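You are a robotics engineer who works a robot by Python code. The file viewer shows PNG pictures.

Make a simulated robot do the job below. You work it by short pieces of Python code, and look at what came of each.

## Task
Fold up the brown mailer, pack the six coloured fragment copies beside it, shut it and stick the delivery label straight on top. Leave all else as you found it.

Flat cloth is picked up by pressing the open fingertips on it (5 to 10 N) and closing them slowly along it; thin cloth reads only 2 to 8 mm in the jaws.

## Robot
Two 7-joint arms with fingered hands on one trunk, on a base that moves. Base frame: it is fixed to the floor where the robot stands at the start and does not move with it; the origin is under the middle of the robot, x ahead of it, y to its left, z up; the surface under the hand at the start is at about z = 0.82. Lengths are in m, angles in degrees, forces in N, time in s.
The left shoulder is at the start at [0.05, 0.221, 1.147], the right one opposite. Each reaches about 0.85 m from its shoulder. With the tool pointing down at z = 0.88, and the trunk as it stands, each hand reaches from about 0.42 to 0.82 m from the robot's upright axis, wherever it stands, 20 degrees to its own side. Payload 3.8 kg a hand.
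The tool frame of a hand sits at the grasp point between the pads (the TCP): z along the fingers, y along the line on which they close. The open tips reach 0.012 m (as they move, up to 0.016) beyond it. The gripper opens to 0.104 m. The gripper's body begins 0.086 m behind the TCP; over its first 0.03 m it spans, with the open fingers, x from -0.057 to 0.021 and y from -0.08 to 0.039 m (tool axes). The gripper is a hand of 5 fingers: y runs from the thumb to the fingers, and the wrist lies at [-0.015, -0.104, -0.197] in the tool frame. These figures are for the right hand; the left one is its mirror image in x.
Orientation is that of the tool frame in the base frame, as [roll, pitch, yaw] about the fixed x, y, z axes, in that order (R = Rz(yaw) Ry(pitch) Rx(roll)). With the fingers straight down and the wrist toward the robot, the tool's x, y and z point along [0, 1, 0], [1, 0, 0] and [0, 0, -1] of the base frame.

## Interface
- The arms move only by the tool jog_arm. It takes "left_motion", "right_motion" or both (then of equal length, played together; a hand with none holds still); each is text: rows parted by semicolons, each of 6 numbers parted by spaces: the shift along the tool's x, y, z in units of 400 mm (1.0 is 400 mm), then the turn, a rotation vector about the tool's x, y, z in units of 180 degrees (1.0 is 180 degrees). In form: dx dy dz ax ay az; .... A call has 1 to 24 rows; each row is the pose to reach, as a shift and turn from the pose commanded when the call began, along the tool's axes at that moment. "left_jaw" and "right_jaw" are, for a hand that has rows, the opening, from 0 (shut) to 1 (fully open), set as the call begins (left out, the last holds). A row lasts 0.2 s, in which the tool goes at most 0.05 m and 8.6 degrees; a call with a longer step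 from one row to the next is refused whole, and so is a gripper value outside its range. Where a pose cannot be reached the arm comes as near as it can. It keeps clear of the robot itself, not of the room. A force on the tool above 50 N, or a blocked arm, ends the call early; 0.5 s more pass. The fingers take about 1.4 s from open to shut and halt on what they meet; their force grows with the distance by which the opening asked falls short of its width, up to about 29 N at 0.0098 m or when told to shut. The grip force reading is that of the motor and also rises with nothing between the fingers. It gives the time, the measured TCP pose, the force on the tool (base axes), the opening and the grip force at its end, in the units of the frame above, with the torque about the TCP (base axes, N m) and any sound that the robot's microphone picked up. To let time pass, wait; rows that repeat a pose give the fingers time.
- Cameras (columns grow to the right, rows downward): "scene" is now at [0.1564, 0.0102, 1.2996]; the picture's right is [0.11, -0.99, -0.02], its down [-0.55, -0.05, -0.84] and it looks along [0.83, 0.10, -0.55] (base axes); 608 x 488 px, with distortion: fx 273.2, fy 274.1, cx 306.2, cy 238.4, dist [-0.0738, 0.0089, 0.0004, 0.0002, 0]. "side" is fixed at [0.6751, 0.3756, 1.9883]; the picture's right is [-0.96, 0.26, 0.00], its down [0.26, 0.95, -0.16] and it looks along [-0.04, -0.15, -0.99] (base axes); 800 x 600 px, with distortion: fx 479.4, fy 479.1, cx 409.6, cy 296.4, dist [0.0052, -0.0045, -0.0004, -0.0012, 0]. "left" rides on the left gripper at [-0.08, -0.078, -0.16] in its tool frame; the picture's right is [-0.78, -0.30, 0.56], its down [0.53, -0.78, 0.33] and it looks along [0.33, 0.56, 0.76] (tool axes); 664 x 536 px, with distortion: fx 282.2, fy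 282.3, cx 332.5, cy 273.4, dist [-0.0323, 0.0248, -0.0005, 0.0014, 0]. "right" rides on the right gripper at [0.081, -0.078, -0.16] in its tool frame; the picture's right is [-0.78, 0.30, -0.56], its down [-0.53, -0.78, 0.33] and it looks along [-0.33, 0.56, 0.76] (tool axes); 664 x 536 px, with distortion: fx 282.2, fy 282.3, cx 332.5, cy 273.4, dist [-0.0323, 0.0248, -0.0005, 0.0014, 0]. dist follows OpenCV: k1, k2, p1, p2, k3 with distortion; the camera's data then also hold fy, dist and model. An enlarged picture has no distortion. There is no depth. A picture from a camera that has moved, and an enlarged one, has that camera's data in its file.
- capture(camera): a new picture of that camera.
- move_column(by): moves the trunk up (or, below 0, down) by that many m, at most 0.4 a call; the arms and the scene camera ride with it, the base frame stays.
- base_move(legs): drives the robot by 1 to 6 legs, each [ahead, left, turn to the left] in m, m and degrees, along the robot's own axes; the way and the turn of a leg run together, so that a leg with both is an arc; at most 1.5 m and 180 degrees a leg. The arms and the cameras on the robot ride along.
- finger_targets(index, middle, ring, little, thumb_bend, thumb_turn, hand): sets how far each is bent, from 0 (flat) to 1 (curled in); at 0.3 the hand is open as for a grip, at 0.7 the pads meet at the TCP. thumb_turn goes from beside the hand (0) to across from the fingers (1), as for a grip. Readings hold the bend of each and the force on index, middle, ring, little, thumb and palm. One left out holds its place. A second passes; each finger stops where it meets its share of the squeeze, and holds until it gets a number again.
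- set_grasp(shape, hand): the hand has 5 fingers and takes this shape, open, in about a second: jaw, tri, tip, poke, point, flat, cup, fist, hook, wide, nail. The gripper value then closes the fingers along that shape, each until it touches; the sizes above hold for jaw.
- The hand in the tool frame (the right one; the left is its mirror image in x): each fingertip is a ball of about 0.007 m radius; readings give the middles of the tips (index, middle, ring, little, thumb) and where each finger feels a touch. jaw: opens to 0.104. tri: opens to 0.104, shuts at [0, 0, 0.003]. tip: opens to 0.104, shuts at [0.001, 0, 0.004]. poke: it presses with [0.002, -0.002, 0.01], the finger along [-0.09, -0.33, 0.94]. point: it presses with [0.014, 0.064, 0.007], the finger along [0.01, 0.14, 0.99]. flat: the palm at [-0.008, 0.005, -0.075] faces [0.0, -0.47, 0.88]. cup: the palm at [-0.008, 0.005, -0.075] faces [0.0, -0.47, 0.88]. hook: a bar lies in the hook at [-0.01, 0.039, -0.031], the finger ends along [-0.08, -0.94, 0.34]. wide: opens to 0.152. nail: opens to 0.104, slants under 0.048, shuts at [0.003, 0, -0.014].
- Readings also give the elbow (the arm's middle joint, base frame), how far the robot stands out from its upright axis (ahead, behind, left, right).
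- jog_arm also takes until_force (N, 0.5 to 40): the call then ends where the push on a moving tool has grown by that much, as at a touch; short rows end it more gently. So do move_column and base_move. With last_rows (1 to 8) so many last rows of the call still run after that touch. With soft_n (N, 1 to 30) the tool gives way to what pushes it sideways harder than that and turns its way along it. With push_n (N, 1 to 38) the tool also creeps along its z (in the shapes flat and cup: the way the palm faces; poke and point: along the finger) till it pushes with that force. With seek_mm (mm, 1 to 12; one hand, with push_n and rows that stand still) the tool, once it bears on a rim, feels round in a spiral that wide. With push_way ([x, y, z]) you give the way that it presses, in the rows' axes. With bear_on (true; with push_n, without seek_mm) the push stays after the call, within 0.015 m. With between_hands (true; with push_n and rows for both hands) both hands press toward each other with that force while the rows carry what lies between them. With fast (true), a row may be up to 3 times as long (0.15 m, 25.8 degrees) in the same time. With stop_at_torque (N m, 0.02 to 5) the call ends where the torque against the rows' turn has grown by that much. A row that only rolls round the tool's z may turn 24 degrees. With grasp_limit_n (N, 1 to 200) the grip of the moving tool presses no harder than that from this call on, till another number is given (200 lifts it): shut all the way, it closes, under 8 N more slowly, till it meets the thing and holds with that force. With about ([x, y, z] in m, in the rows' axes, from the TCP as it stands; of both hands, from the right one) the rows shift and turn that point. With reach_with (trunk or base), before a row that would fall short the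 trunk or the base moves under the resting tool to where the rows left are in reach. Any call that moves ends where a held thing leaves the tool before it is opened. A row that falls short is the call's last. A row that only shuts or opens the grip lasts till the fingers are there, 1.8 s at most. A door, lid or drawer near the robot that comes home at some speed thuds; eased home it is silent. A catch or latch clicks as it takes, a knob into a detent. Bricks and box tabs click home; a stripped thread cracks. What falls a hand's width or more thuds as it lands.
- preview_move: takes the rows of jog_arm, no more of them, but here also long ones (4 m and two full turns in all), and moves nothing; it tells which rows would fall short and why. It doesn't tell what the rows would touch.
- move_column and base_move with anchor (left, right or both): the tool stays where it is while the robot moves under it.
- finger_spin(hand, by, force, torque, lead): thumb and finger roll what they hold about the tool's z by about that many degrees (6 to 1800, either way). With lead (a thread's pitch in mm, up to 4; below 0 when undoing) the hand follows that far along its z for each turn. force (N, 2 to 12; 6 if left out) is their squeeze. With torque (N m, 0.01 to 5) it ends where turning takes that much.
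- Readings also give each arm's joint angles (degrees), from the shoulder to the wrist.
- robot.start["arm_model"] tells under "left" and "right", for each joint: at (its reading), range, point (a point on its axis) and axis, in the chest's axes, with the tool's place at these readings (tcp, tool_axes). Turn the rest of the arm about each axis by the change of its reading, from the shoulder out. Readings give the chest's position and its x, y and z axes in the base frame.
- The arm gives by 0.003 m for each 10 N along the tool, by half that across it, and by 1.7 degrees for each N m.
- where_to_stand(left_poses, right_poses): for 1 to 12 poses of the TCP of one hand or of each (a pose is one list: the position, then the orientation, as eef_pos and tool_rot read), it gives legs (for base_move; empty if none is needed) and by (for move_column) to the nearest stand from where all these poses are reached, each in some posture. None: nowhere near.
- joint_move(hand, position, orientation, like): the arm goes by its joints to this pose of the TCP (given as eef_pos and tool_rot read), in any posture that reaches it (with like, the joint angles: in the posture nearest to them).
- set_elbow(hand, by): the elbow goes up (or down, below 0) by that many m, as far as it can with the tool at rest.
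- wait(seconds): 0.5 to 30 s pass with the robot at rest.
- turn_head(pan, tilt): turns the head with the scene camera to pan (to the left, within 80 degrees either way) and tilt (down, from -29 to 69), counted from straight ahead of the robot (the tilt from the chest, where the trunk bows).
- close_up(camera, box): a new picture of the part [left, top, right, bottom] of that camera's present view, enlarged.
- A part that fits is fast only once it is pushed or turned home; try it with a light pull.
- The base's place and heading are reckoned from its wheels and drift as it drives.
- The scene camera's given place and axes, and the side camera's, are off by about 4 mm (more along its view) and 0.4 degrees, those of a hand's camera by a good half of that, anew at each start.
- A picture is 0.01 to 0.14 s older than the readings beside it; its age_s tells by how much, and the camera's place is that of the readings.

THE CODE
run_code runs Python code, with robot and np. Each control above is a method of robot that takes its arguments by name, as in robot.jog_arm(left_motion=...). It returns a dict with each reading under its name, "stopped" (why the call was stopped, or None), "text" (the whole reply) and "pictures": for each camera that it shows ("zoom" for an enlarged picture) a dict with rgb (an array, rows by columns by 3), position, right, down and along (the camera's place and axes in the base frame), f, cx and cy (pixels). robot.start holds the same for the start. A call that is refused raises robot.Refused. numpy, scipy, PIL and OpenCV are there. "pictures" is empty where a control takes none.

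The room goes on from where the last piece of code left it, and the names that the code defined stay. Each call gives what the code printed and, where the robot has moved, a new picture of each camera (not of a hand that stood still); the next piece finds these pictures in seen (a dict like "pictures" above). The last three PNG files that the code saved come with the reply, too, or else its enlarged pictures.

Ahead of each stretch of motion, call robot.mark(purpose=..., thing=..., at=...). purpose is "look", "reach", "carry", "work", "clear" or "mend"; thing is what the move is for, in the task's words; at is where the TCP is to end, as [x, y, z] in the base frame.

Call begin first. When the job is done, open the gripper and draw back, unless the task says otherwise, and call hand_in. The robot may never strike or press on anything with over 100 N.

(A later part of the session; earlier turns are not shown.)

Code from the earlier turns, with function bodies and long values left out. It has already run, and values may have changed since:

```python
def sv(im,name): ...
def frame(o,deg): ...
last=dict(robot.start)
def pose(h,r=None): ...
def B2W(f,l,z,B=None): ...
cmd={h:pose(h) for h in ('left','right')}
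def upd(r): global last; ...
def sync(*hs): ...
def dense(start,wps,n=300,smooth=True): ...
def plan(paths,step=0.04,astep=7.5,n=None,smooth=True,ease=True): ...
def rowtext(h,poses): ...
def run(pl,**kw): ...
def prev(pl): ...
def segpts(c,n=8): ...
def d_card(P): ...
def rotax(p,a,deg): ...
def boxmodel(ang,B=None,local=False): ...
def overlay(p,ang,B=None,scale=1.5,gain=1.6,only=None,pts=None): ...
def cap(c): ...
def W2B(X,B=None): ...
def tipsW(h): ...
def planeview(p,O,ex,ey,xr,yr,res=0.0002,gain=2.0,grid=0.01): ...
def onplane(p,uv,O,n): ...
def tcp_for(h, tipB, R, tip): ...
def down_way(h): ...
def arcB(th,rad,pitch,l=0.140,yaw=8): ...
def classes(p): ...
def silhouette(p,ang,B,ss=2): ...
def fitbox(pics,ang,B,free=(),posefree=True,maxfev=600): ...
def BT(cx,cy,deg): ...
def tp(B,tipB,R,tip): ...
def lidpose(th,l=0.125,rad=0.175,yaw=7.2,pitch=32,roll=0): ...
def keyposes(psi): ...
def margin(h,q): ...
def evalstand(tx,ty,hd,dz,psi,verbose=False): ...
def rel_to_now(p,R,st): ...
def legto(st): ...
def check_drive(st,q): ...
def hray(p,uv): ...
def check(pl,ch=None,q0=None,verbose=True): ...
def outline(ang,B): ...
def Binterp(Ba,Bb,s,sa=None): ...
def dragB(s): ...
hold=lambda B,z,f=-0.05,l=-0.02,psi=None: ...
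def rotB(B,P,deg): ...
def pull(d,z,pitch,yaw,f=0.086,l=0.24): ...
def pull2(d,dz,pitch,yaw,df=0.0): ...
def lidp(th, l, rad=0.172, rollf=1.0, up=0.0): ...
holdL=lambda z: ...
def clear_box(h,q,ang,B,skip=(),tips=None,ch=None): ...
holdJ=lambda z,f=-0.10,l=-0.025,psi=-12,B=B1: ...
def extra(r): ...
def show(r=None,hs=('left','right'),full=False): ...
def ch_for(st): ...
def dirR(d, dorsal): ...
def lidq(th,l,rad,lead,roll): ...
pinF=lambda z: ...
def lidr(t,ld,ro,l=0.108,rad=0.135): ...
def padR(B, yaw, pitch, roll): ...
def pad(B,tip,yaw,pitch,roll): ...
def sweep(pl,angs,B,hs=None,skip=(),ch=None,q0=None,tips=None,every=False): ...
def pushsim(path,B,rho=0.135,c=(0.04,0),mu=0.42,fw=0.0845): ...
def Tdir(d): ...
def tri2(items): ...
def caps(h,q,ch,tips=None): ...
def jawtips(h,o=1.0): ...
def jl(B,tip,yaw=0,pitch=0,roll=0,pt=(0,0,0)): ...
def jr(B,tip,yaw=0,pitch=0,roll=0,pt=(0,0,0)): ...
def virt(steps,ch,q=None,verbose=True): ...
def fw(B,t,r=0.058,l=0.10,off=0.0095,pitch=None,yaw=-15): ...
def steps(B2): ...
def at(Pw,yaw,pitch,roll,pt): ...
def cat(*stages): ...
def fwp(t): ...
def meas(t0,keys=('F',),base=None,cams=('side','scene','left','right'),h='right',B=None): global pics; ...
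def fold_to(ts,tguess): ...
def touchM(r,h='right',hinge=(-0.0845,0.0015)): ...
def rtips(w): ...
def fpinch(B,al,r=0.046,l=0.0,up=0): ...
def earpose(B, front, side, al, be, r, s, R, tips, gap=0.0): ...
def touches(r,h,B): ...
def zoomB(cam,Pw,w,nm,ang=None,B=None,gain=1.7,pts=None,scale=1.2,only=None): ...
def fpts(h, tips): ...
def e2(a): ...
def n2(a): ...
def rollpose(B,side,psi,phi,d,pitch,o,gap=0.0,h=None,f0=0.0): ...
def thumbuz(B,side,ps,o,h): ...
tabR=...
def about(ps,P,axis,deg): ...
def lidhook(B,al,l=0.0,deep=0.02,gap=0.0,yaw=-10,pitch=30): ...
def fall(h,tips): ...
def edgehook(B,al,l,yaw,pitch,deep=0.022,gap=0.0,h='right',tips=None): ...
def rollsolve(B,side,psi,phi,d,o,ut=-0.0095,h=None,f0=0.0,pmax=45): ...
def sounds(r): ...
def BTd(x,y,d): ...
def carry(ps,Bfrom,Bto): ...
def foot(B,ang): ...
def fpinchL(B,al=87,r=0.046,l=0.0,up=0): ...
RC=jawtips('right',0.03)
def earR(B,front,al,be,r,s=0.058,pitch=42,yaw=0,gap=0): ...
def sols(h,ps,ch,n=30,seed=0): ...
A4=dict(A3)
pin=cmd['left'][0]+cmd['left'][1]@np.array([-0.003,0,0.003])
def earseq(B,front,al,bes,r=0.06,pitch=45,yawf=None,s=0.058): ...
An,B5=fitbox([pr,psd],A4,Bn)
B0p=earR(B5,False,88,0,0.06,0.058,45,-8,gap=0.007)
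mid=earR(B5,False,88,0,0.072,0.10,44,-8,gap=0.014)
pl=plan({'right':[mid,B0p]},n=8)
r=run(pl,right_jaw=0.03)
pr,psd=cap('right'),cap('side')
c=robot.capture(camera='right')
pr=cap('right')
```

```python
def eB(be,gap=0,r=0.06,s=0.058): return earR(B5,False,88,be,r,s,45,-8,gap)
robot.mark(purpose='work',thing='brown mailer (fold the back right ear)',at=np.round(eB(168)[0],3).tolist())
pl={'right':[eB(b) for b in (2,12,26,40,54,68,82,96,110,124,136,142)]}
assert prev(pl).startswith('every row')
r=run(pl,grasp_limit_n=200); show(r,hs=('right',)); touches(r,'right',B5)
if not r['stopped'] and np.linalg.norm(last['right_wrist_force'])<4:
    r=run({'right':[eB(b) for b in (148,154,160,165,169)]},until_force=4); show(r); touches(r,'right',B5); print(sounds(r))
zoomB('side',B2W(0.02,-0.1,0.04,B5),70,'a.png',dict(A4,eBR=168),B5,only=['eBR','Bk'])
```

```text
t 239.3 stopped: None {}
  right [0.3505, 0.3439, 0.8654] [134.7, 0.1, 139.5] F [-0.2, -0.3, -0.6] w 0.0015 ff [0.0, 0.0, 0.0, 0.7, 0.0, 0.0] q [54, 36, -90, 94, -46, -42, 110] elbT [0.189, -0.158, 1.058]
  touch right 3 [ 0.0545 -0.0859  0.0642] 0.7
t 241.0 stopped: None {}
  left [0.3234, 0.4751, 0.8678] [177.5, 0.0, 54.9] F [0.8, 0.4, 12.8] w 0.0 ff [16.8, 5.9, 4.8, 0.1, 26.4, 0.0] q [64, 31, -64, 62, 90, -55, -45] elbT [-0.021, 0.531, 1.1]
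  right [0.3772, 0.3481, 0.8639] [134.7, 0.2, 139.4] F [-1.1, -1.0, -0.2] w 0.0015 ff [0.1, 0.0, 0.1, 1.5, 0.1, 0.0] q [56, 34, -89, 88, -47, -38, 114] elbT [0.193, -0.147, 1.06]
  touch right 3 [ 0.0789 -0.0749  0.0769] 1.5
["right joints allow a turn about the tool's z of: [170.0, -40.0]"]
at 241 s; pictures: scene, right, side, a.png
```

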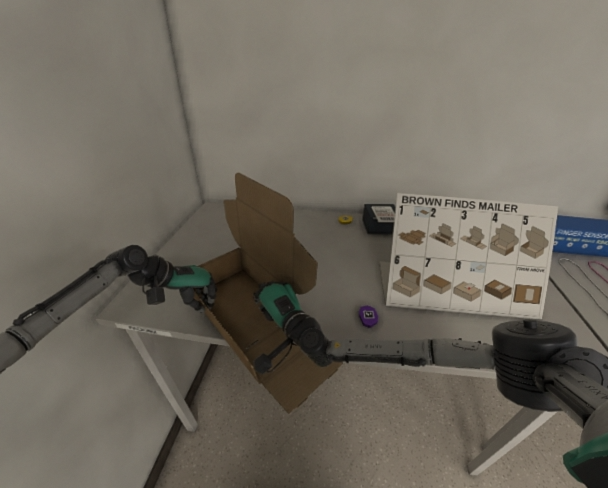

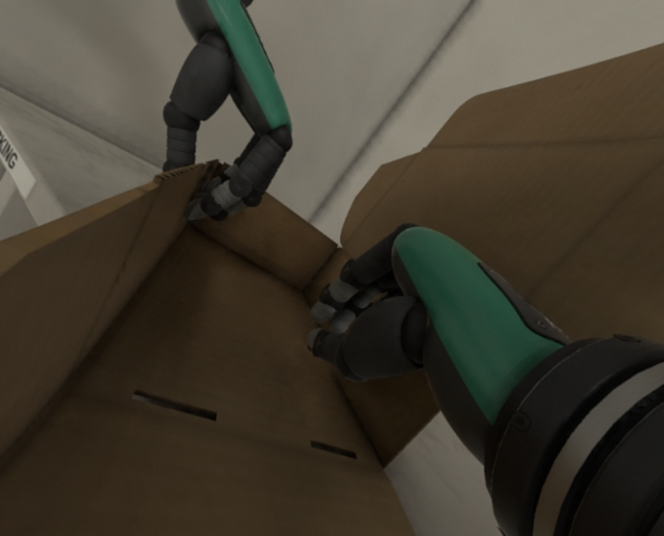

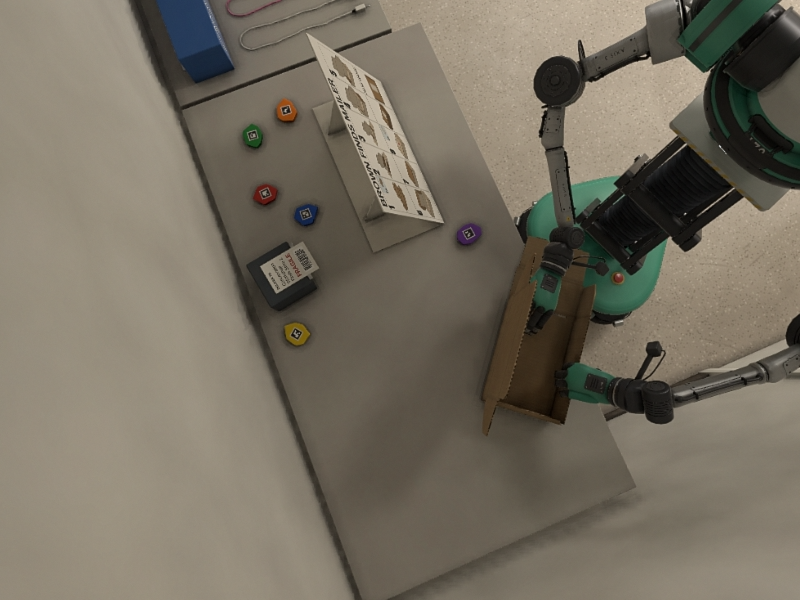

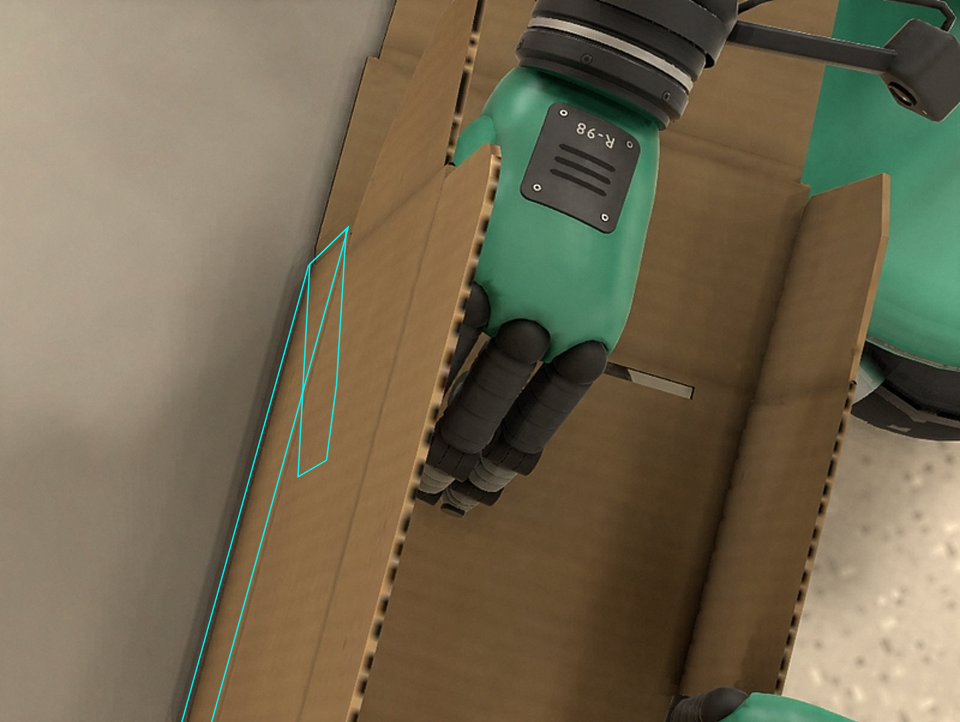

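```python
def eF(be,gap=0,r=0.06,s=0.054): return earR(B5,True,86,be,r,s,45,0,gap)
back={'right':[eB(b) for b in (163,150,135,120,105,92,82)]}
F0p=eF(0,0.007)
w=[jr(B5,(-0.01,-0.185,0.072),90-6,45),jr(B5,(-0.07,-0.228,0.075),90-3,45),jr(B5,(-0.138,-0.215,0.062),90,45),F0p]
sv_=dict(cmd); cmd['right']=back['right'][-1]; p2=plan({'right':w},step=0.035); cmd.update(sv_)
sweep(p2,dict(A4,eBR=86),B5,tips={'right':RC},every=True)
pl={'right':back['right']+p2['right']}; check(pl); print(prev(pl)[:60]); print(W2B(F0p[0],B5))
```

```text
right [(0, 0.015, 'f1', 'eBR'), (1, 0.039, 'f1', 'eBR'), (2, 0.041, 'f0', 'eFR'), (3, 0.018, 'f0', 'eFR'), (4, 0.015, 'f1', 'eFR'), (5, 0.013, 'f2', 'eFR'), (6, 0.007, 'f3', 'eFR'), (7, 0.006, 'f3', 'eFR')]
15 rows {'ik_right': (-0.0, 14, 0.0), 'lim_right': (18.297, 11), 'wall': (0.155, 0, 'left', 'elbow'), 'backwall': (0.564, 0, 'right', 'f3'), 'card': (0.242, 6, 'right', 'f3'), 'table': (0.05, 0, 'right', 'thenar'), 'hands': (0.081, 1, 'f0', 'f0')} {'right': [45, 34, -97, 112, -51, -55, 100]}
every row is in reach
right fingertips at the last pose, as 
[-0.14589073 -0.17908083  0.04376862]
at 241 s; pictures: scene, side
```

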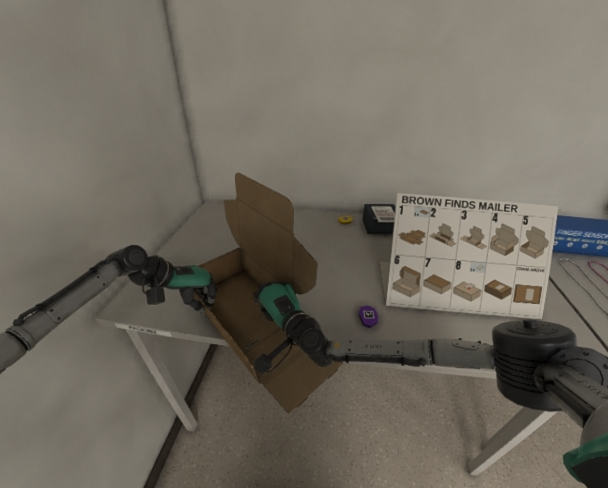

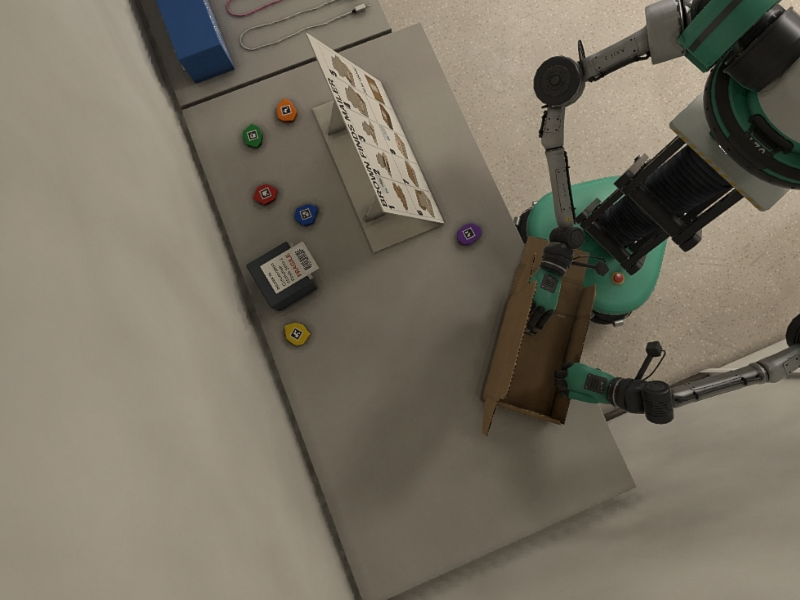

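```python
robot.mark(purpose='reach',thing='brown mailer (front right ear)',at=np.round(F0p[0],3).tolist())
r=run(pl); show(r); print(sounds(r))
pr,psd,psc=cap('right'),cap('side'),cap('scene')
A5,_=fitbox([pr,psd,psc],dict(A4,eBR=86),B5,free=('eBR',),posefree=False); print(A5)
sv(overlay(pr,dict(A4,eBR=86),B5),'a.png')
zoomB('side',B2W(0.0,-0.14,0.04,B5),70,'b.png',dict(A4,eBR=86),B5,only=['eBR','Bk','eFR','oR'])
```

```text
t 244.6 stopped: None {}
  left [0.3234, 0.4751, 0.8677] [177.5, 0.0, 55.0] F [0.0, 0.0, 11.3] w 0.0 ff [16.7, 5.9, 5.0, 0.2, 26.5, 0.0] q [64, 31, -64, 63, 90, -55, -45] elbT [-0.019, 0.532, 1.098]
  right [0.1702, 0.3432, 0.8606] [134.6, 0.0, 147.7] F [-0.2, 0.2, 0.6] w 0.0015 ff [0.0, 0.0, 0.1, 0.2, 0.1, 0.0] q [45, 34, -96, 112, -52, -55, 101] elbT [0.159, -0.16, 1.022]
["right joints allow a turn about the tool's z of: [140.0, -310.0]"]
{'Bk': 88.0, 'F': 86.0, 'eFL': 90.0, 'eBL': 90.0, 'oL': 90.0, 'iL': 180.0, 'eBR': 86.0}
at 245 s; pictures: scene, right, side, a.png, b.png
```

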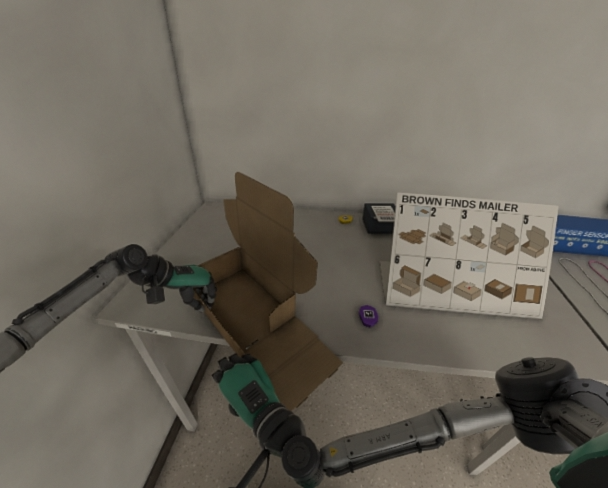

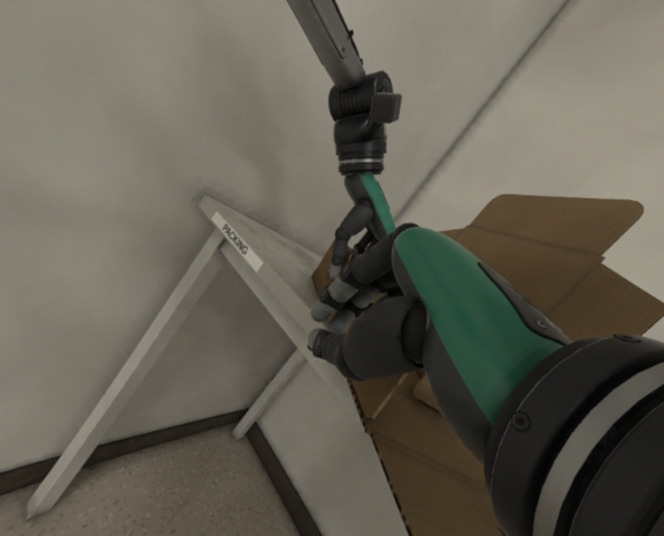

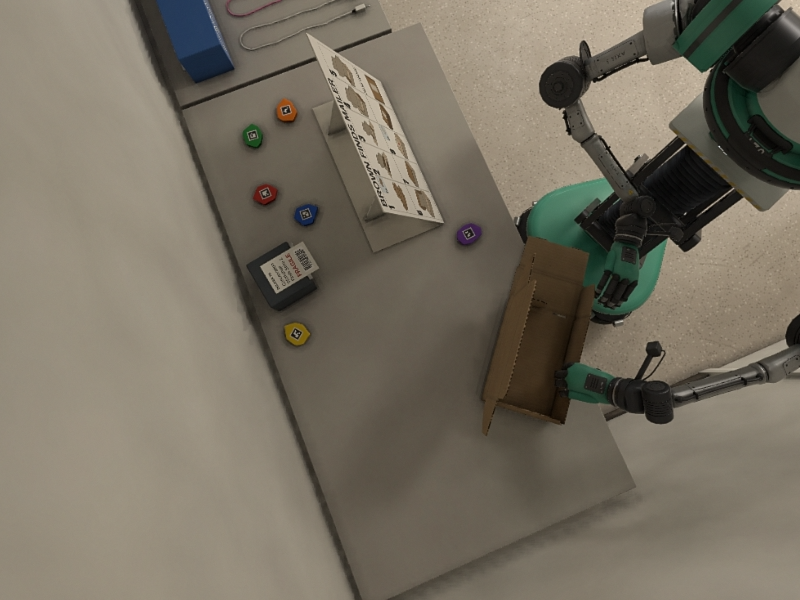

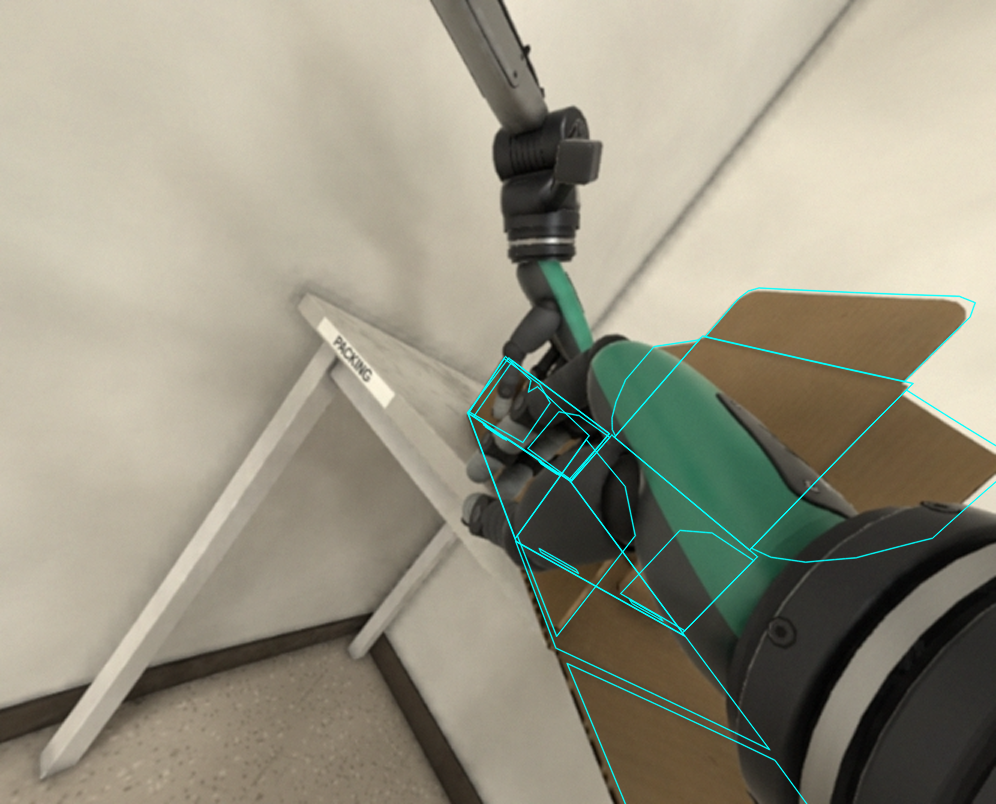

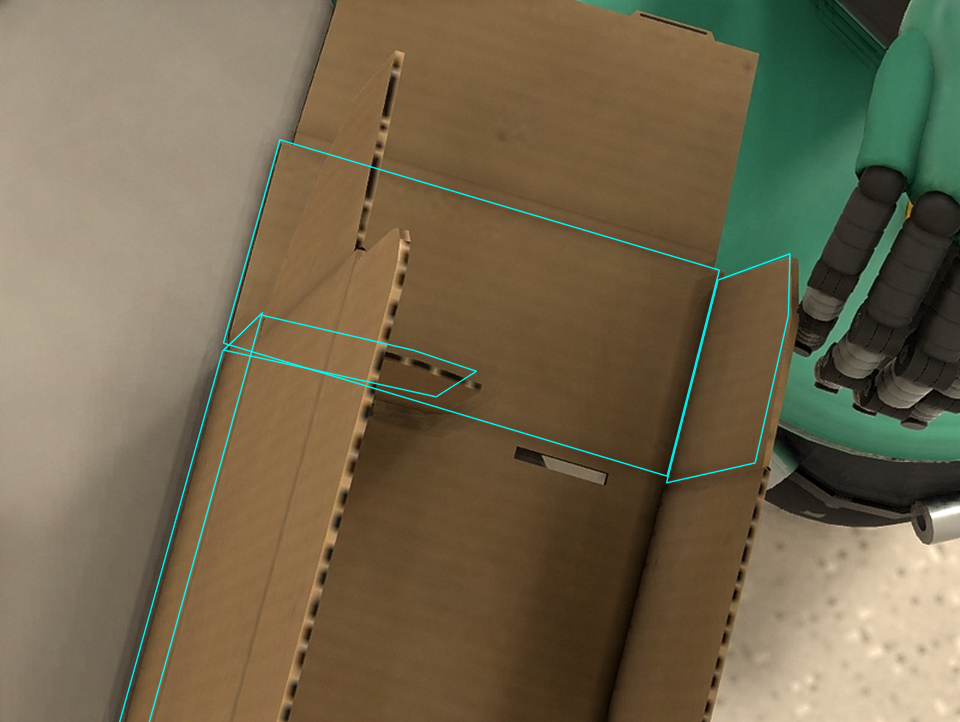

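```python
pl={'right':[eF(b) for b in (2,12,26,40,54,68,82,96,110,124,136,144)]}
pl2={'right':[eF(b) for b in (150,156,162,167,170)]}
check({'right':pl['right']+pl2['right']})
robot.mark(purpose='work',thing='brown mailer (fold the front right ear)',at=np.round(eF(170)[0],3).tolist())
assert prev(pl).startswith('every row')
r=run(pl); show(r,hs=('right',)); touches(r,'right',B5)
if not r['stopped'] and np.linalg.norm(last['right_wrist_force'])<4:
    r=run(pl2,until_force=4); show(r); touches(r,'right',B5); print(sounds(r))
zoomB('side',B2W(-0.04,-0.08,0.04,B5),70,'a.png',dict(A4,eFR=170),B5,only=['eFR','F'])
```

```text
17 rows {'ik_right': (-0.0, 16, 0.0), 'lim_right': (30.515, 2), 'wall': (0.154, 16, 'left', 'elbow'), 'backwall': (0.579, 16, 'left', 'f3'), 'card': (0.281, 9, 'right', 'j6'), 'table': (0.071, 13, 'right', 'thenar'), 'hands': (0.057, 16, 'f0', 'f1')} {'right': [55, 33, -91, 98, -44, -40, 106]}
t 247.4 stopped: None {}
  right [0.301, 0.3592, 0.8792] [134.6, 0.1, 147.6] F [0.4, -0.8, -0.1] w 0.0036 ff [0.9, 0.0, 0.0, 0.0, 0.1, 0.0] q [55, 37, -92, 99, -47, -39, 110] elbT [0.19, -0.161, 1.064]
  touch right 0 [-0.054  -0.08    0.0669] 0.9
t 248.9 stopped: None {}
  left [0.3244, 0.4746, 0.8677] [177.5, 0.0, 55.0] F [-0.5, 0.0, 11.9] w 0.0 ff [16.6, 6.4, 5.5, 0.3, 28.3, 0.0] q [64, 31, -64, 62, 90, -55, -45] elbT [-0.017, 0.531, 1.099]
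  right [0.2905, 0.3827, 0.8763] [134.6, 0.1, 147.6] F [0.0, -0.6, 0.8] w 0.0024 ff [0.8, 0.0, 0.0, 0.0, 0.0, 0.0] q [55, 32, -92, 96, -46, -40, 108] elbT [0.194, -0.139, 1.055]
  touch right 0 [-0.0782 -0.0717  0.0583] 0.8
["right joints allow a turn about the tool's z of: [160.0, -310.0]"]
at 249 s; pictures: scene, right, side, a.png
```

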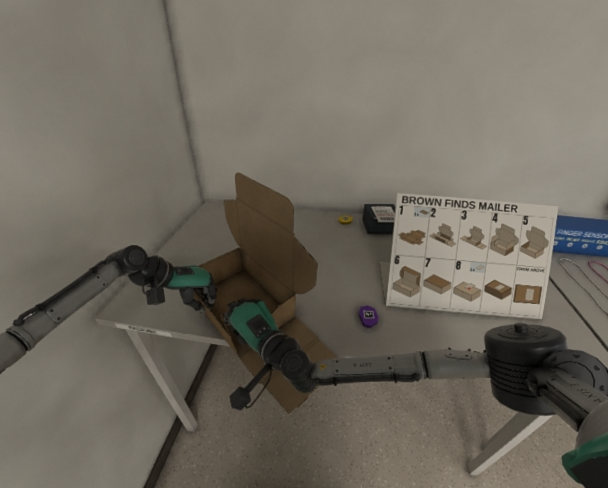

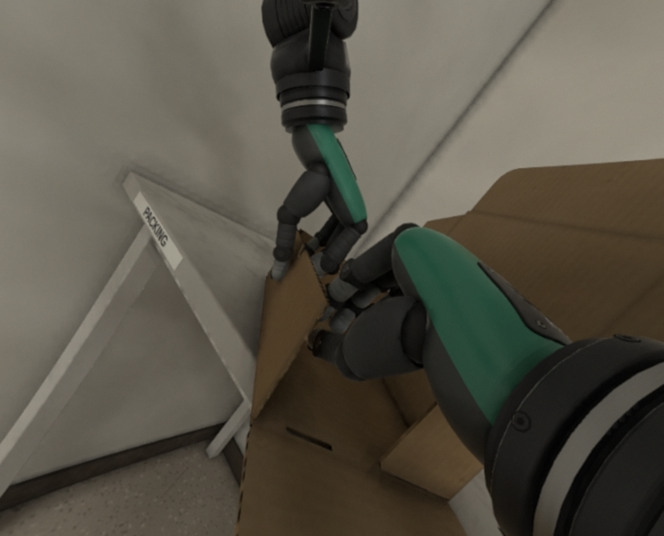

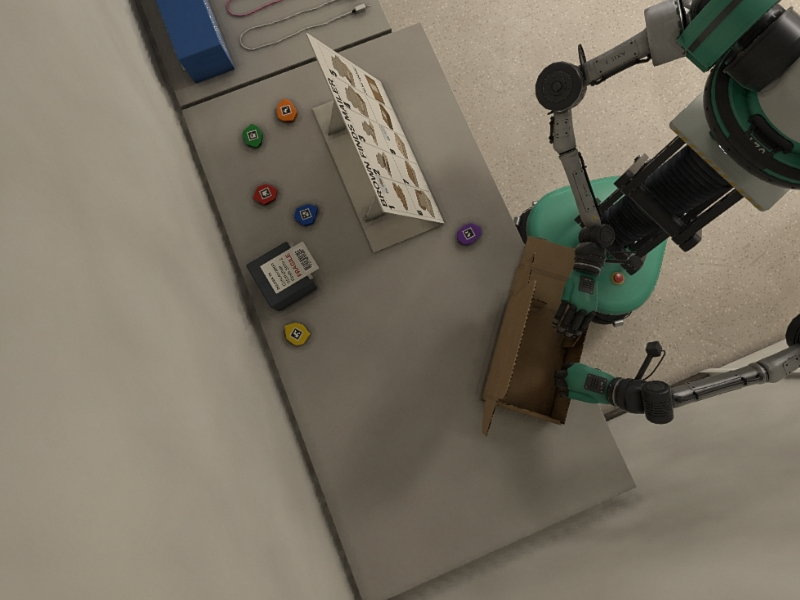

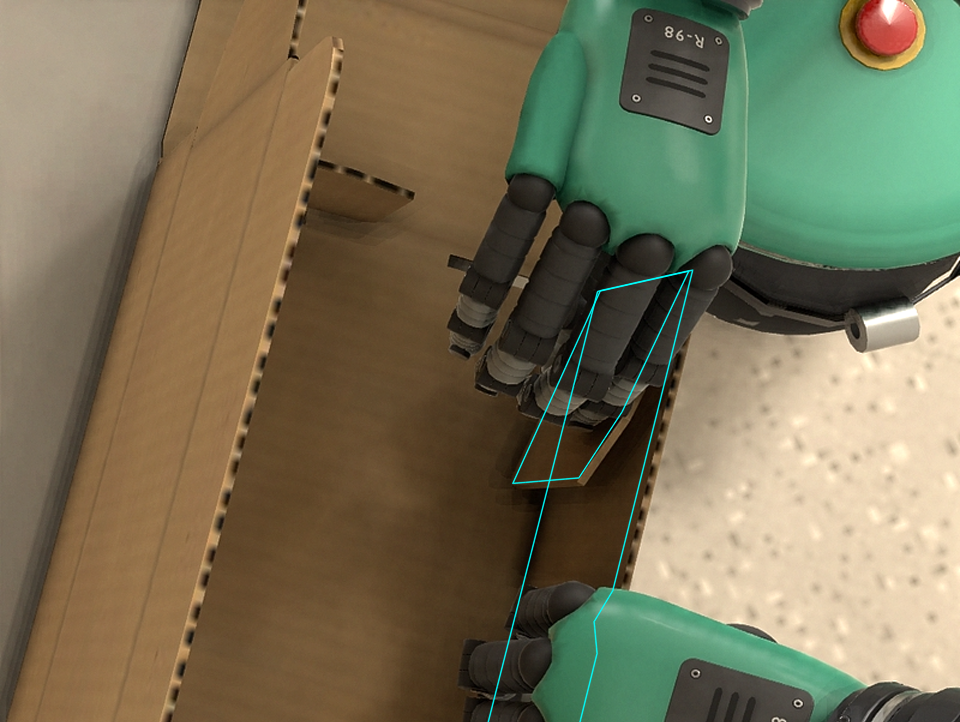

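```python
A5=dict(A4,eBR=87,eFR=85)
back={'right':[eF(b) for b in (163,150,135,120,105,92,81)]}
r0=rollpose(B5,-1,-1,0,0.058,62,0.7,gap=0.008); print('r0',W2B(r0[0],B5))
el5=frame(*B5)[2]
w=[jr(B5,(-0.015,-0.25,0.068),90,48),jr(B5,(-0.012,-0.345,0.02),90,55),(r0[0]-0.05*el5+[0,0,0.004],r0[1]),r0]
sv_=dict(cmd); cmd['right']=back['right'][-1]; p2=plan({'right':w},step=0.04); cmd.update(sv_)
T7={'right':jawtips('right',0.7)}
sweep(p2,A5,B5,tips=T7,every=True)
roll1=[rollpose(B5,-1,a,b,d,p,0.7) for a,b,d,p in tabR[:12]]
roll2=[rollpose(B5,-1,90,b,d,p,0.63) for b,d,p in ((72,0.058,37),(82,0.057,34),(93,0.056,30),(104,0.055,27))]
roll3=[rollpose(B5,-1,90,b,d,p,0.53) for b,d,p in ((111,0.054,21),(120,0.053,15),(129,0.052,10))]
roll4=[rollpose(B5,-1,90,b,d,p,0.35) for b,d,p in ((141,0.05,6),(148,0.05,3),(153,0.05,1))]
q=check({'right':back['right']+p2['right']})
for nm,s_,o in (('1',roll1,0.7),('2',roll2,0.63),('3',roll3,0.53),('4',roll4,0.35)):
    q=check({'right':s_},q0=q); print([ (np.round(W2B(p[0],B5),3).tolist(),thumbuz(B5,-1,p,o,'right').tolist()) for p in s_])
print(robot.preview_move(right_motion=rowtext('right',[back['right'][-1]]+w+roll1[1::2]+roll2[1::2]+roll3[-1:]+roll4[-1:]))['text'])
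```

```text
r0 [-0.011      -0.29715521 -0.07927384]
right [(0, 0.004, 'f1', 'eFR'), (1, 0.023, 'thumb', 'iR'), (2, 0.024, 'thumb', 'iR'), (3, 0.021, 'thumb', 'iR'), (4, 0.031, 'thumb', 'iR'), (5, 0.057, 'thumb', 'iR'), (6, 0.035, 'f0', 'iR'), (7, 0.019, 'f0', 'iR'), (8, 0.032, 'f1', 'iR'), (9, 0.017, 'f1', 'iR'), (10, 0.006, 'f1', 'iR')]
18 rows {'ik_right': (-0.0, 17, 0.0), 'lim_right': (19.039, 17), 'wall': (0.156, 17, 'left', 'elbow'), 'backwall': (0.579, 17, 'left', 'f3'), 'card': (0.257, 17, 'right', 'f3'), 'table': (0.071, 1, 'right', 'thenar'), 'hands': (0.058, 0, 'f0', 'f1')} {'right': [31, 44, -102, 82, -103, -71, 153]}
12 rows {'ik_right': (-0.0, 11, 0.0), 'lim_right': (20.343, 0), 'wall': (0.156, 11, 'left', 'elbow'), 'backwall': (0.579, 11, 'left', 'f3'), 'card': (0.253, 1, 'right', 'f3'), 'table': (0.09, 0, 'right', 'palm2'), 'hands': (0.094, 11, 'f0', 'f0')} {'right': [62, 45, -92, 107, -29, -36, 99]}
[([-0.011, -0.298, -0.068], [-0.188, -0.109]), ([-0.011, -0.301, -0.024], [-0.191, -0.065]), ([-0.011, -0.293, 0.013], [-0.183, -0.028]), ([-0.011, -0.274, 0.048], [-0.164, 0.007]), ([-0.011, -0.25, 0.075], [-0.141, 0.035]), ([-0.011, -0.221, 0.095], [-0.112, 0.055]), ([-0.011, -0.194, 0.107], [-0.087, 0.068]), ([-0.011, -0.167, 0.113], [-0.062, 0.075]), ([-0.011, -0.146, 0.113], [-0.042, 0.076]), ([-0.011, -0.13, 0.109], [-0.028, 0.074]), ([-0.011, -0.118, 0.102], [-0.019, 0.069]), ([-0.011, -0.111, 0.094], [-0.015, 0.063])]
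4 rows {'ik_right': (-0.0, 3, 0.0), 'lim_right': (37.54, 0), 'wall': (0.156, 3, 'left', 'elbow'), 'backwall': (0.579, 3, 'left', 'f3'), 'card': (0.287, 0, 'right', 'j6'), 'table': (0.091, 3, 'right', 'thenar'), 'hands': (0.086, 2, 'f0', 'f0')} {'right': [73, 40, -100, 103, -3, -35, 86]}
[([-0.011, -0.106, 0.092], [-0.009, 0.066]), ([-0.011, -0.104, 0.084], [-0.008, 0.059]), ([-0.011, -0.104, 0.075], [-0.01, 0.053]), ([-0.011, -0.105, 0.066], [-0.012, 0.046])]
3 rows {'ik_right': (-0.0, 2, 0.0), 'lim_right': (35.317, 2), 'wall': (0.156, 2, 'left', 'elbow'), 'backwall': (0.579, 2, 'left', 'f3'), 'card': (0.295, 0, 'right', 'wrist'), 'table': (0.096, 0, 'right', 'thenar'), 'hands': (0.081, 1, 'f0', 'f0')} {'right': [89, 33, -112, 98, 33, -36, 70]}
[([-0.011, -0.104, 0.065], [-0.007, 0.05]), ([-0.011, -0.108, 0.061], [-0.013, 0.049]), ([-0.011, -0.112, 0.056], [-0.018, 0.048])]
3 rows {'ik_right': (-0.0, 2, 0.0), 'lim_right': (30.925, 2), 'wall': (0.156, 2, 'left', 'elbow'), 'backwall': (0.579, 2, 'left', 'f3'), 'card': (0.296, 2, 'right', 'f3'), 'table': (0.093, 2, 'right', 'thenar'), 'hands': (0.078, 0, 'f0', 'f0')} {'right': [94, 28, -116, 93, 52, -37, 59]}
[([-0.011, -0.11, 0.052], [-0.008, 0.047]), ([-0.011, -0.115, 0.049], [-0.012, 0.045]), ([-0.011, -0.118, 0.047], [-0.016, 0.043])]
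every row is in reach
right fingertips at the last pose, as now bent (base frame): [[0.318, 0.334, 0.861], [0.332, 0.325, 0.861], [0.346, 0.316, 0.865], [0.36, 0.311, 0.877], [0.313, 0.315, 0.861]]
at 249 s; pictures: scene, side
```

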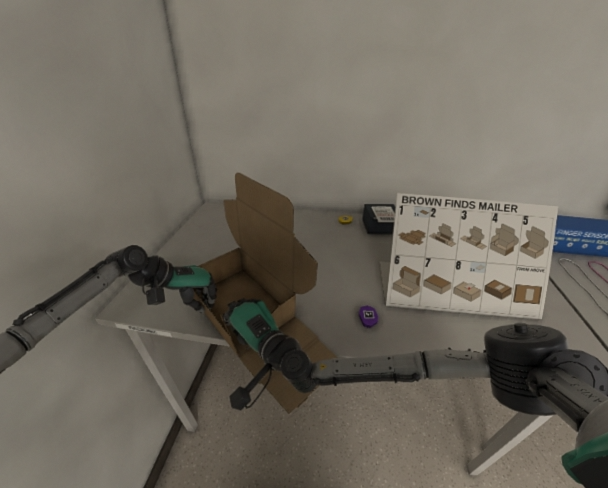

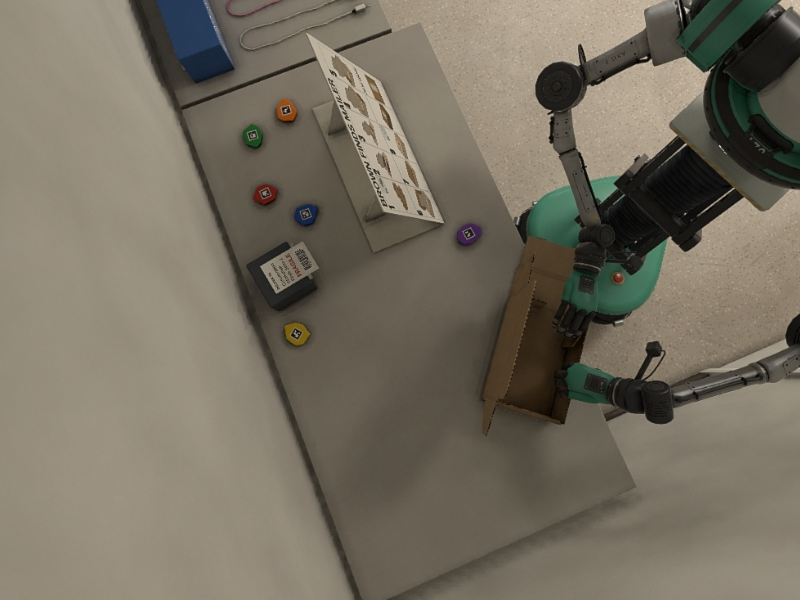

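```python
robot.mark(purpose='reach',thing='brown mailer (right side flap)',at=np.round(r0[0],3).tolist())
r=run(back); show(r,hs=('right',))
p2=plan({'right':w},step=0.04); assert prev(p2).startswith('every row')
r=run(p2,right_jaw=0.7); show(r); print(sounds(r)); print(W2B(tipsW('right'),B5).round(3))
zoomB('side',B2W(0.0,-0.17,0.04,B5),85,'a.png',A5,B5,only=['eBR','eFR','oR','iR'])
zoomB('scene',B2W(0.0,-0.17,0.02,B5),85,'b.png',A5,B5,only=['eBR','eFR','oR','iR'])
```

```text
t 250.8 stopped: None {}
  right [0.2637, 0.3204, 0.8766] [134.5, 0.1, 147.6] F [0.5, 0.3, -0.2] w 0.0024 ff [0.0, 0.1, 0.0, 0.0, 0.0, 0.0] q [52, 43, -94, 109, -50, -44, 109] elbT [0.176, -0.196, 1.062]
t 253.6 stopped: None {}
  left [0.3245, 0.4747, 0.8676] [177.5, 0.1, 54.9] F [-0.8, 1.1, 12.3] w 0.0 ff [15.7, 6.8, 5.8, 0.3, 27.8, 0.0] q [64, 31, -64, 63, 90, -55, -45] elbT [-0.017, 0.529, 1.098]
  right [0.2239, 0.1716, 0.7376] [117.7, -0.1, 147.6] F [0.2, 0.4, -0.2] w 0.0747 ff [0.1, 0.1, 0.0, 0.1, 0.1, 0.0] q [31, 44, -102, 82, -103, -72, 153] elbT [0.112, -0.221, 1.013]
["right joints allow a turn about the tool's z of: [10.0, -180.0]"]
[[-0.014 -0.272 -0.045]
 [ 0.003 -0.272 -0.046]
 [ 0.019 -0.275 -0.043]
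 [ 0.034 -0.286 -0.038]
 [-0.009 -0.313 -0.123]]
at 254 s; pictures: scene, right, side, a.png, b.png
```

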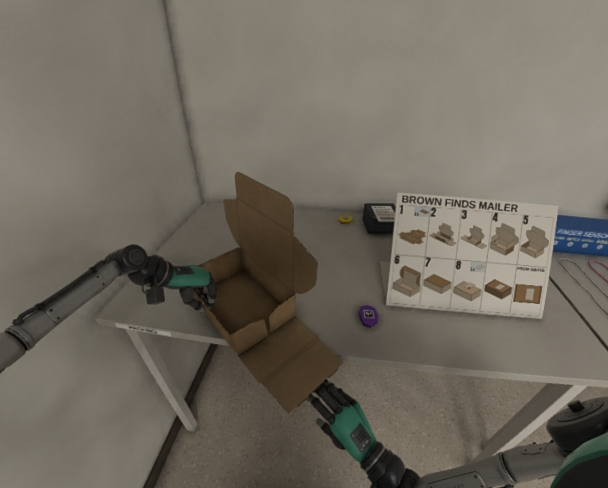

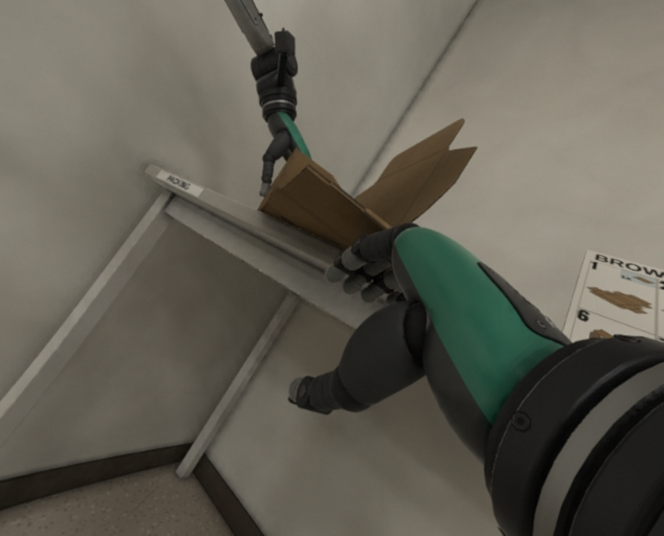

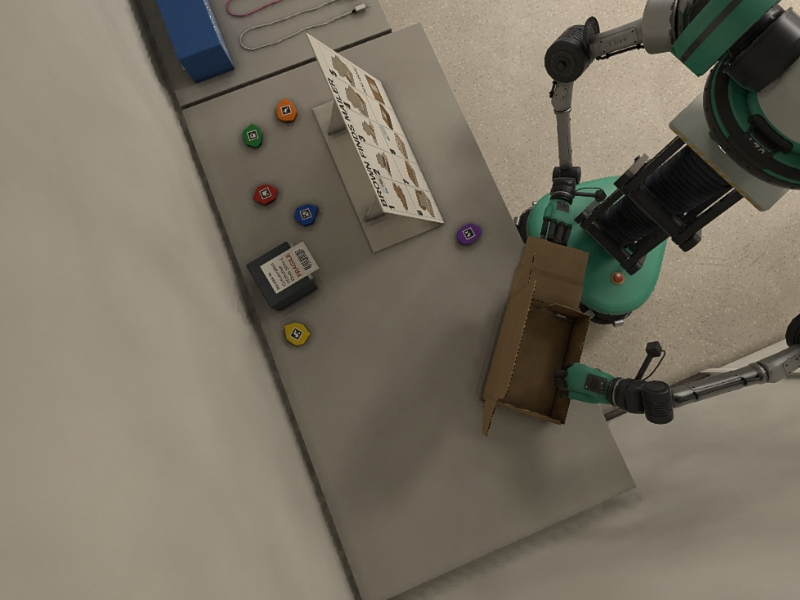

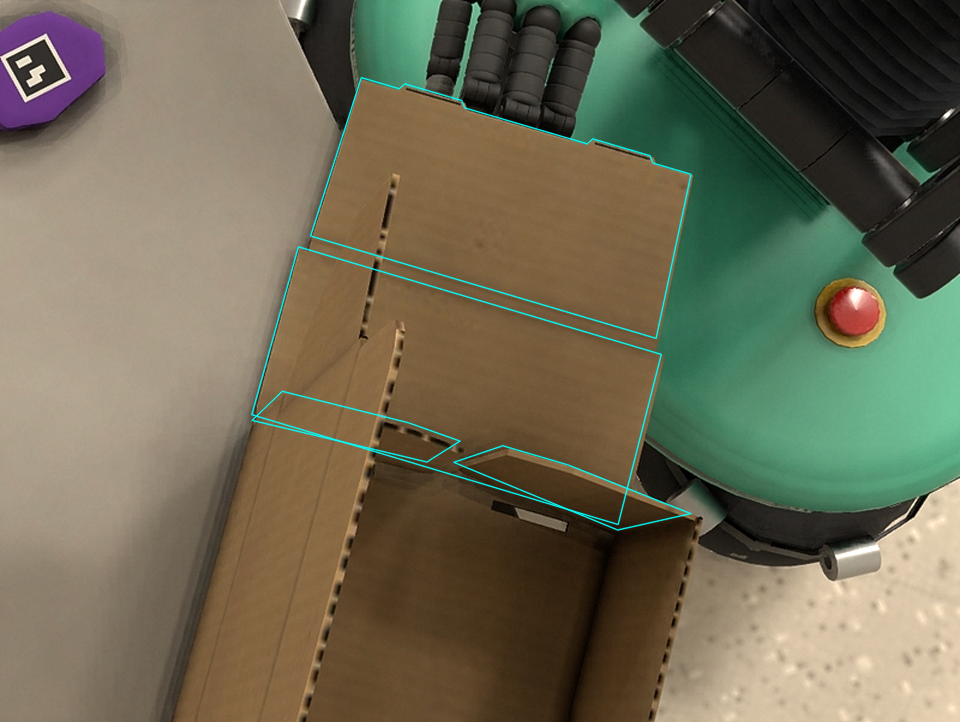

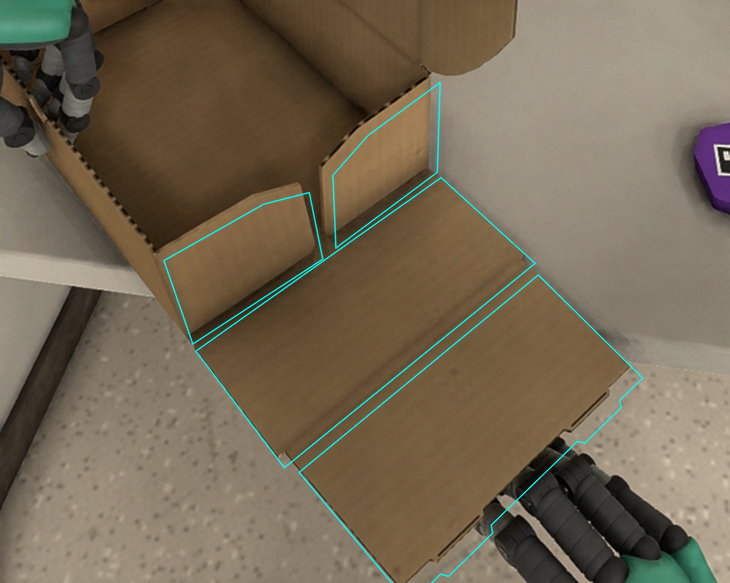

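```python
robot.mark(purpose='work',thing='brown mailer (raise and roll the right side wall)',at=np.round(roll4[-1][0],3).tolist())
pl=plan({'right':roll1},step=0.022,astep=4); print(len(pl['right'])); assert prev(pl).startswith('every row')
r=run(pl); show(r); touches(r,'right',B5); print(sounds(r))
Ar=dict(A5,eBR=90,eFR=90,oR=90,iR=66)
zoomB('side',B2W(0.0,-0.1,0.08,B5),75,'a.png',Ar,B5,only=['oR','iR','Bk'])
zoomB('scene',B2W(0.0,-0.11,0.07,B5),75,'b.png',Ar,B5,only=['oR','iR','Bk'])
```

```text
18
t 257.9 stopped: None {}
  left [0.3247, 0.4748, 0.8674] [177.5, 0.1, 54.9] F [-0.3, -0.4, 12.2] w 0.0 ff [16.0, 7.2, 5.4, 0.1, 27.3, 0.0] q [64, 31, -64, 62, 90, -55, -45] elbT [-0.019, 0.529, 1.097]
  right [0.321, 0.329, 0.9134] [139.3, 0.4, 147.4] F [-0.8, -1.2, 2.5] w 0.0736 ff [0.0, 2.0, 0.1, 0.0, 0.0, 0.0] q [63, 45, -94, 108, -30, -36, 101] elbT [0.203, -0.19, 1.101]
  touch right 1 [-0.0019 -0.0692  0.1141] 2.0
["right joints allow a turn about the tool's z of: [180.0, -310.0]"]
at 258 s; pictures: scene, right, side, a.png, b.png
```

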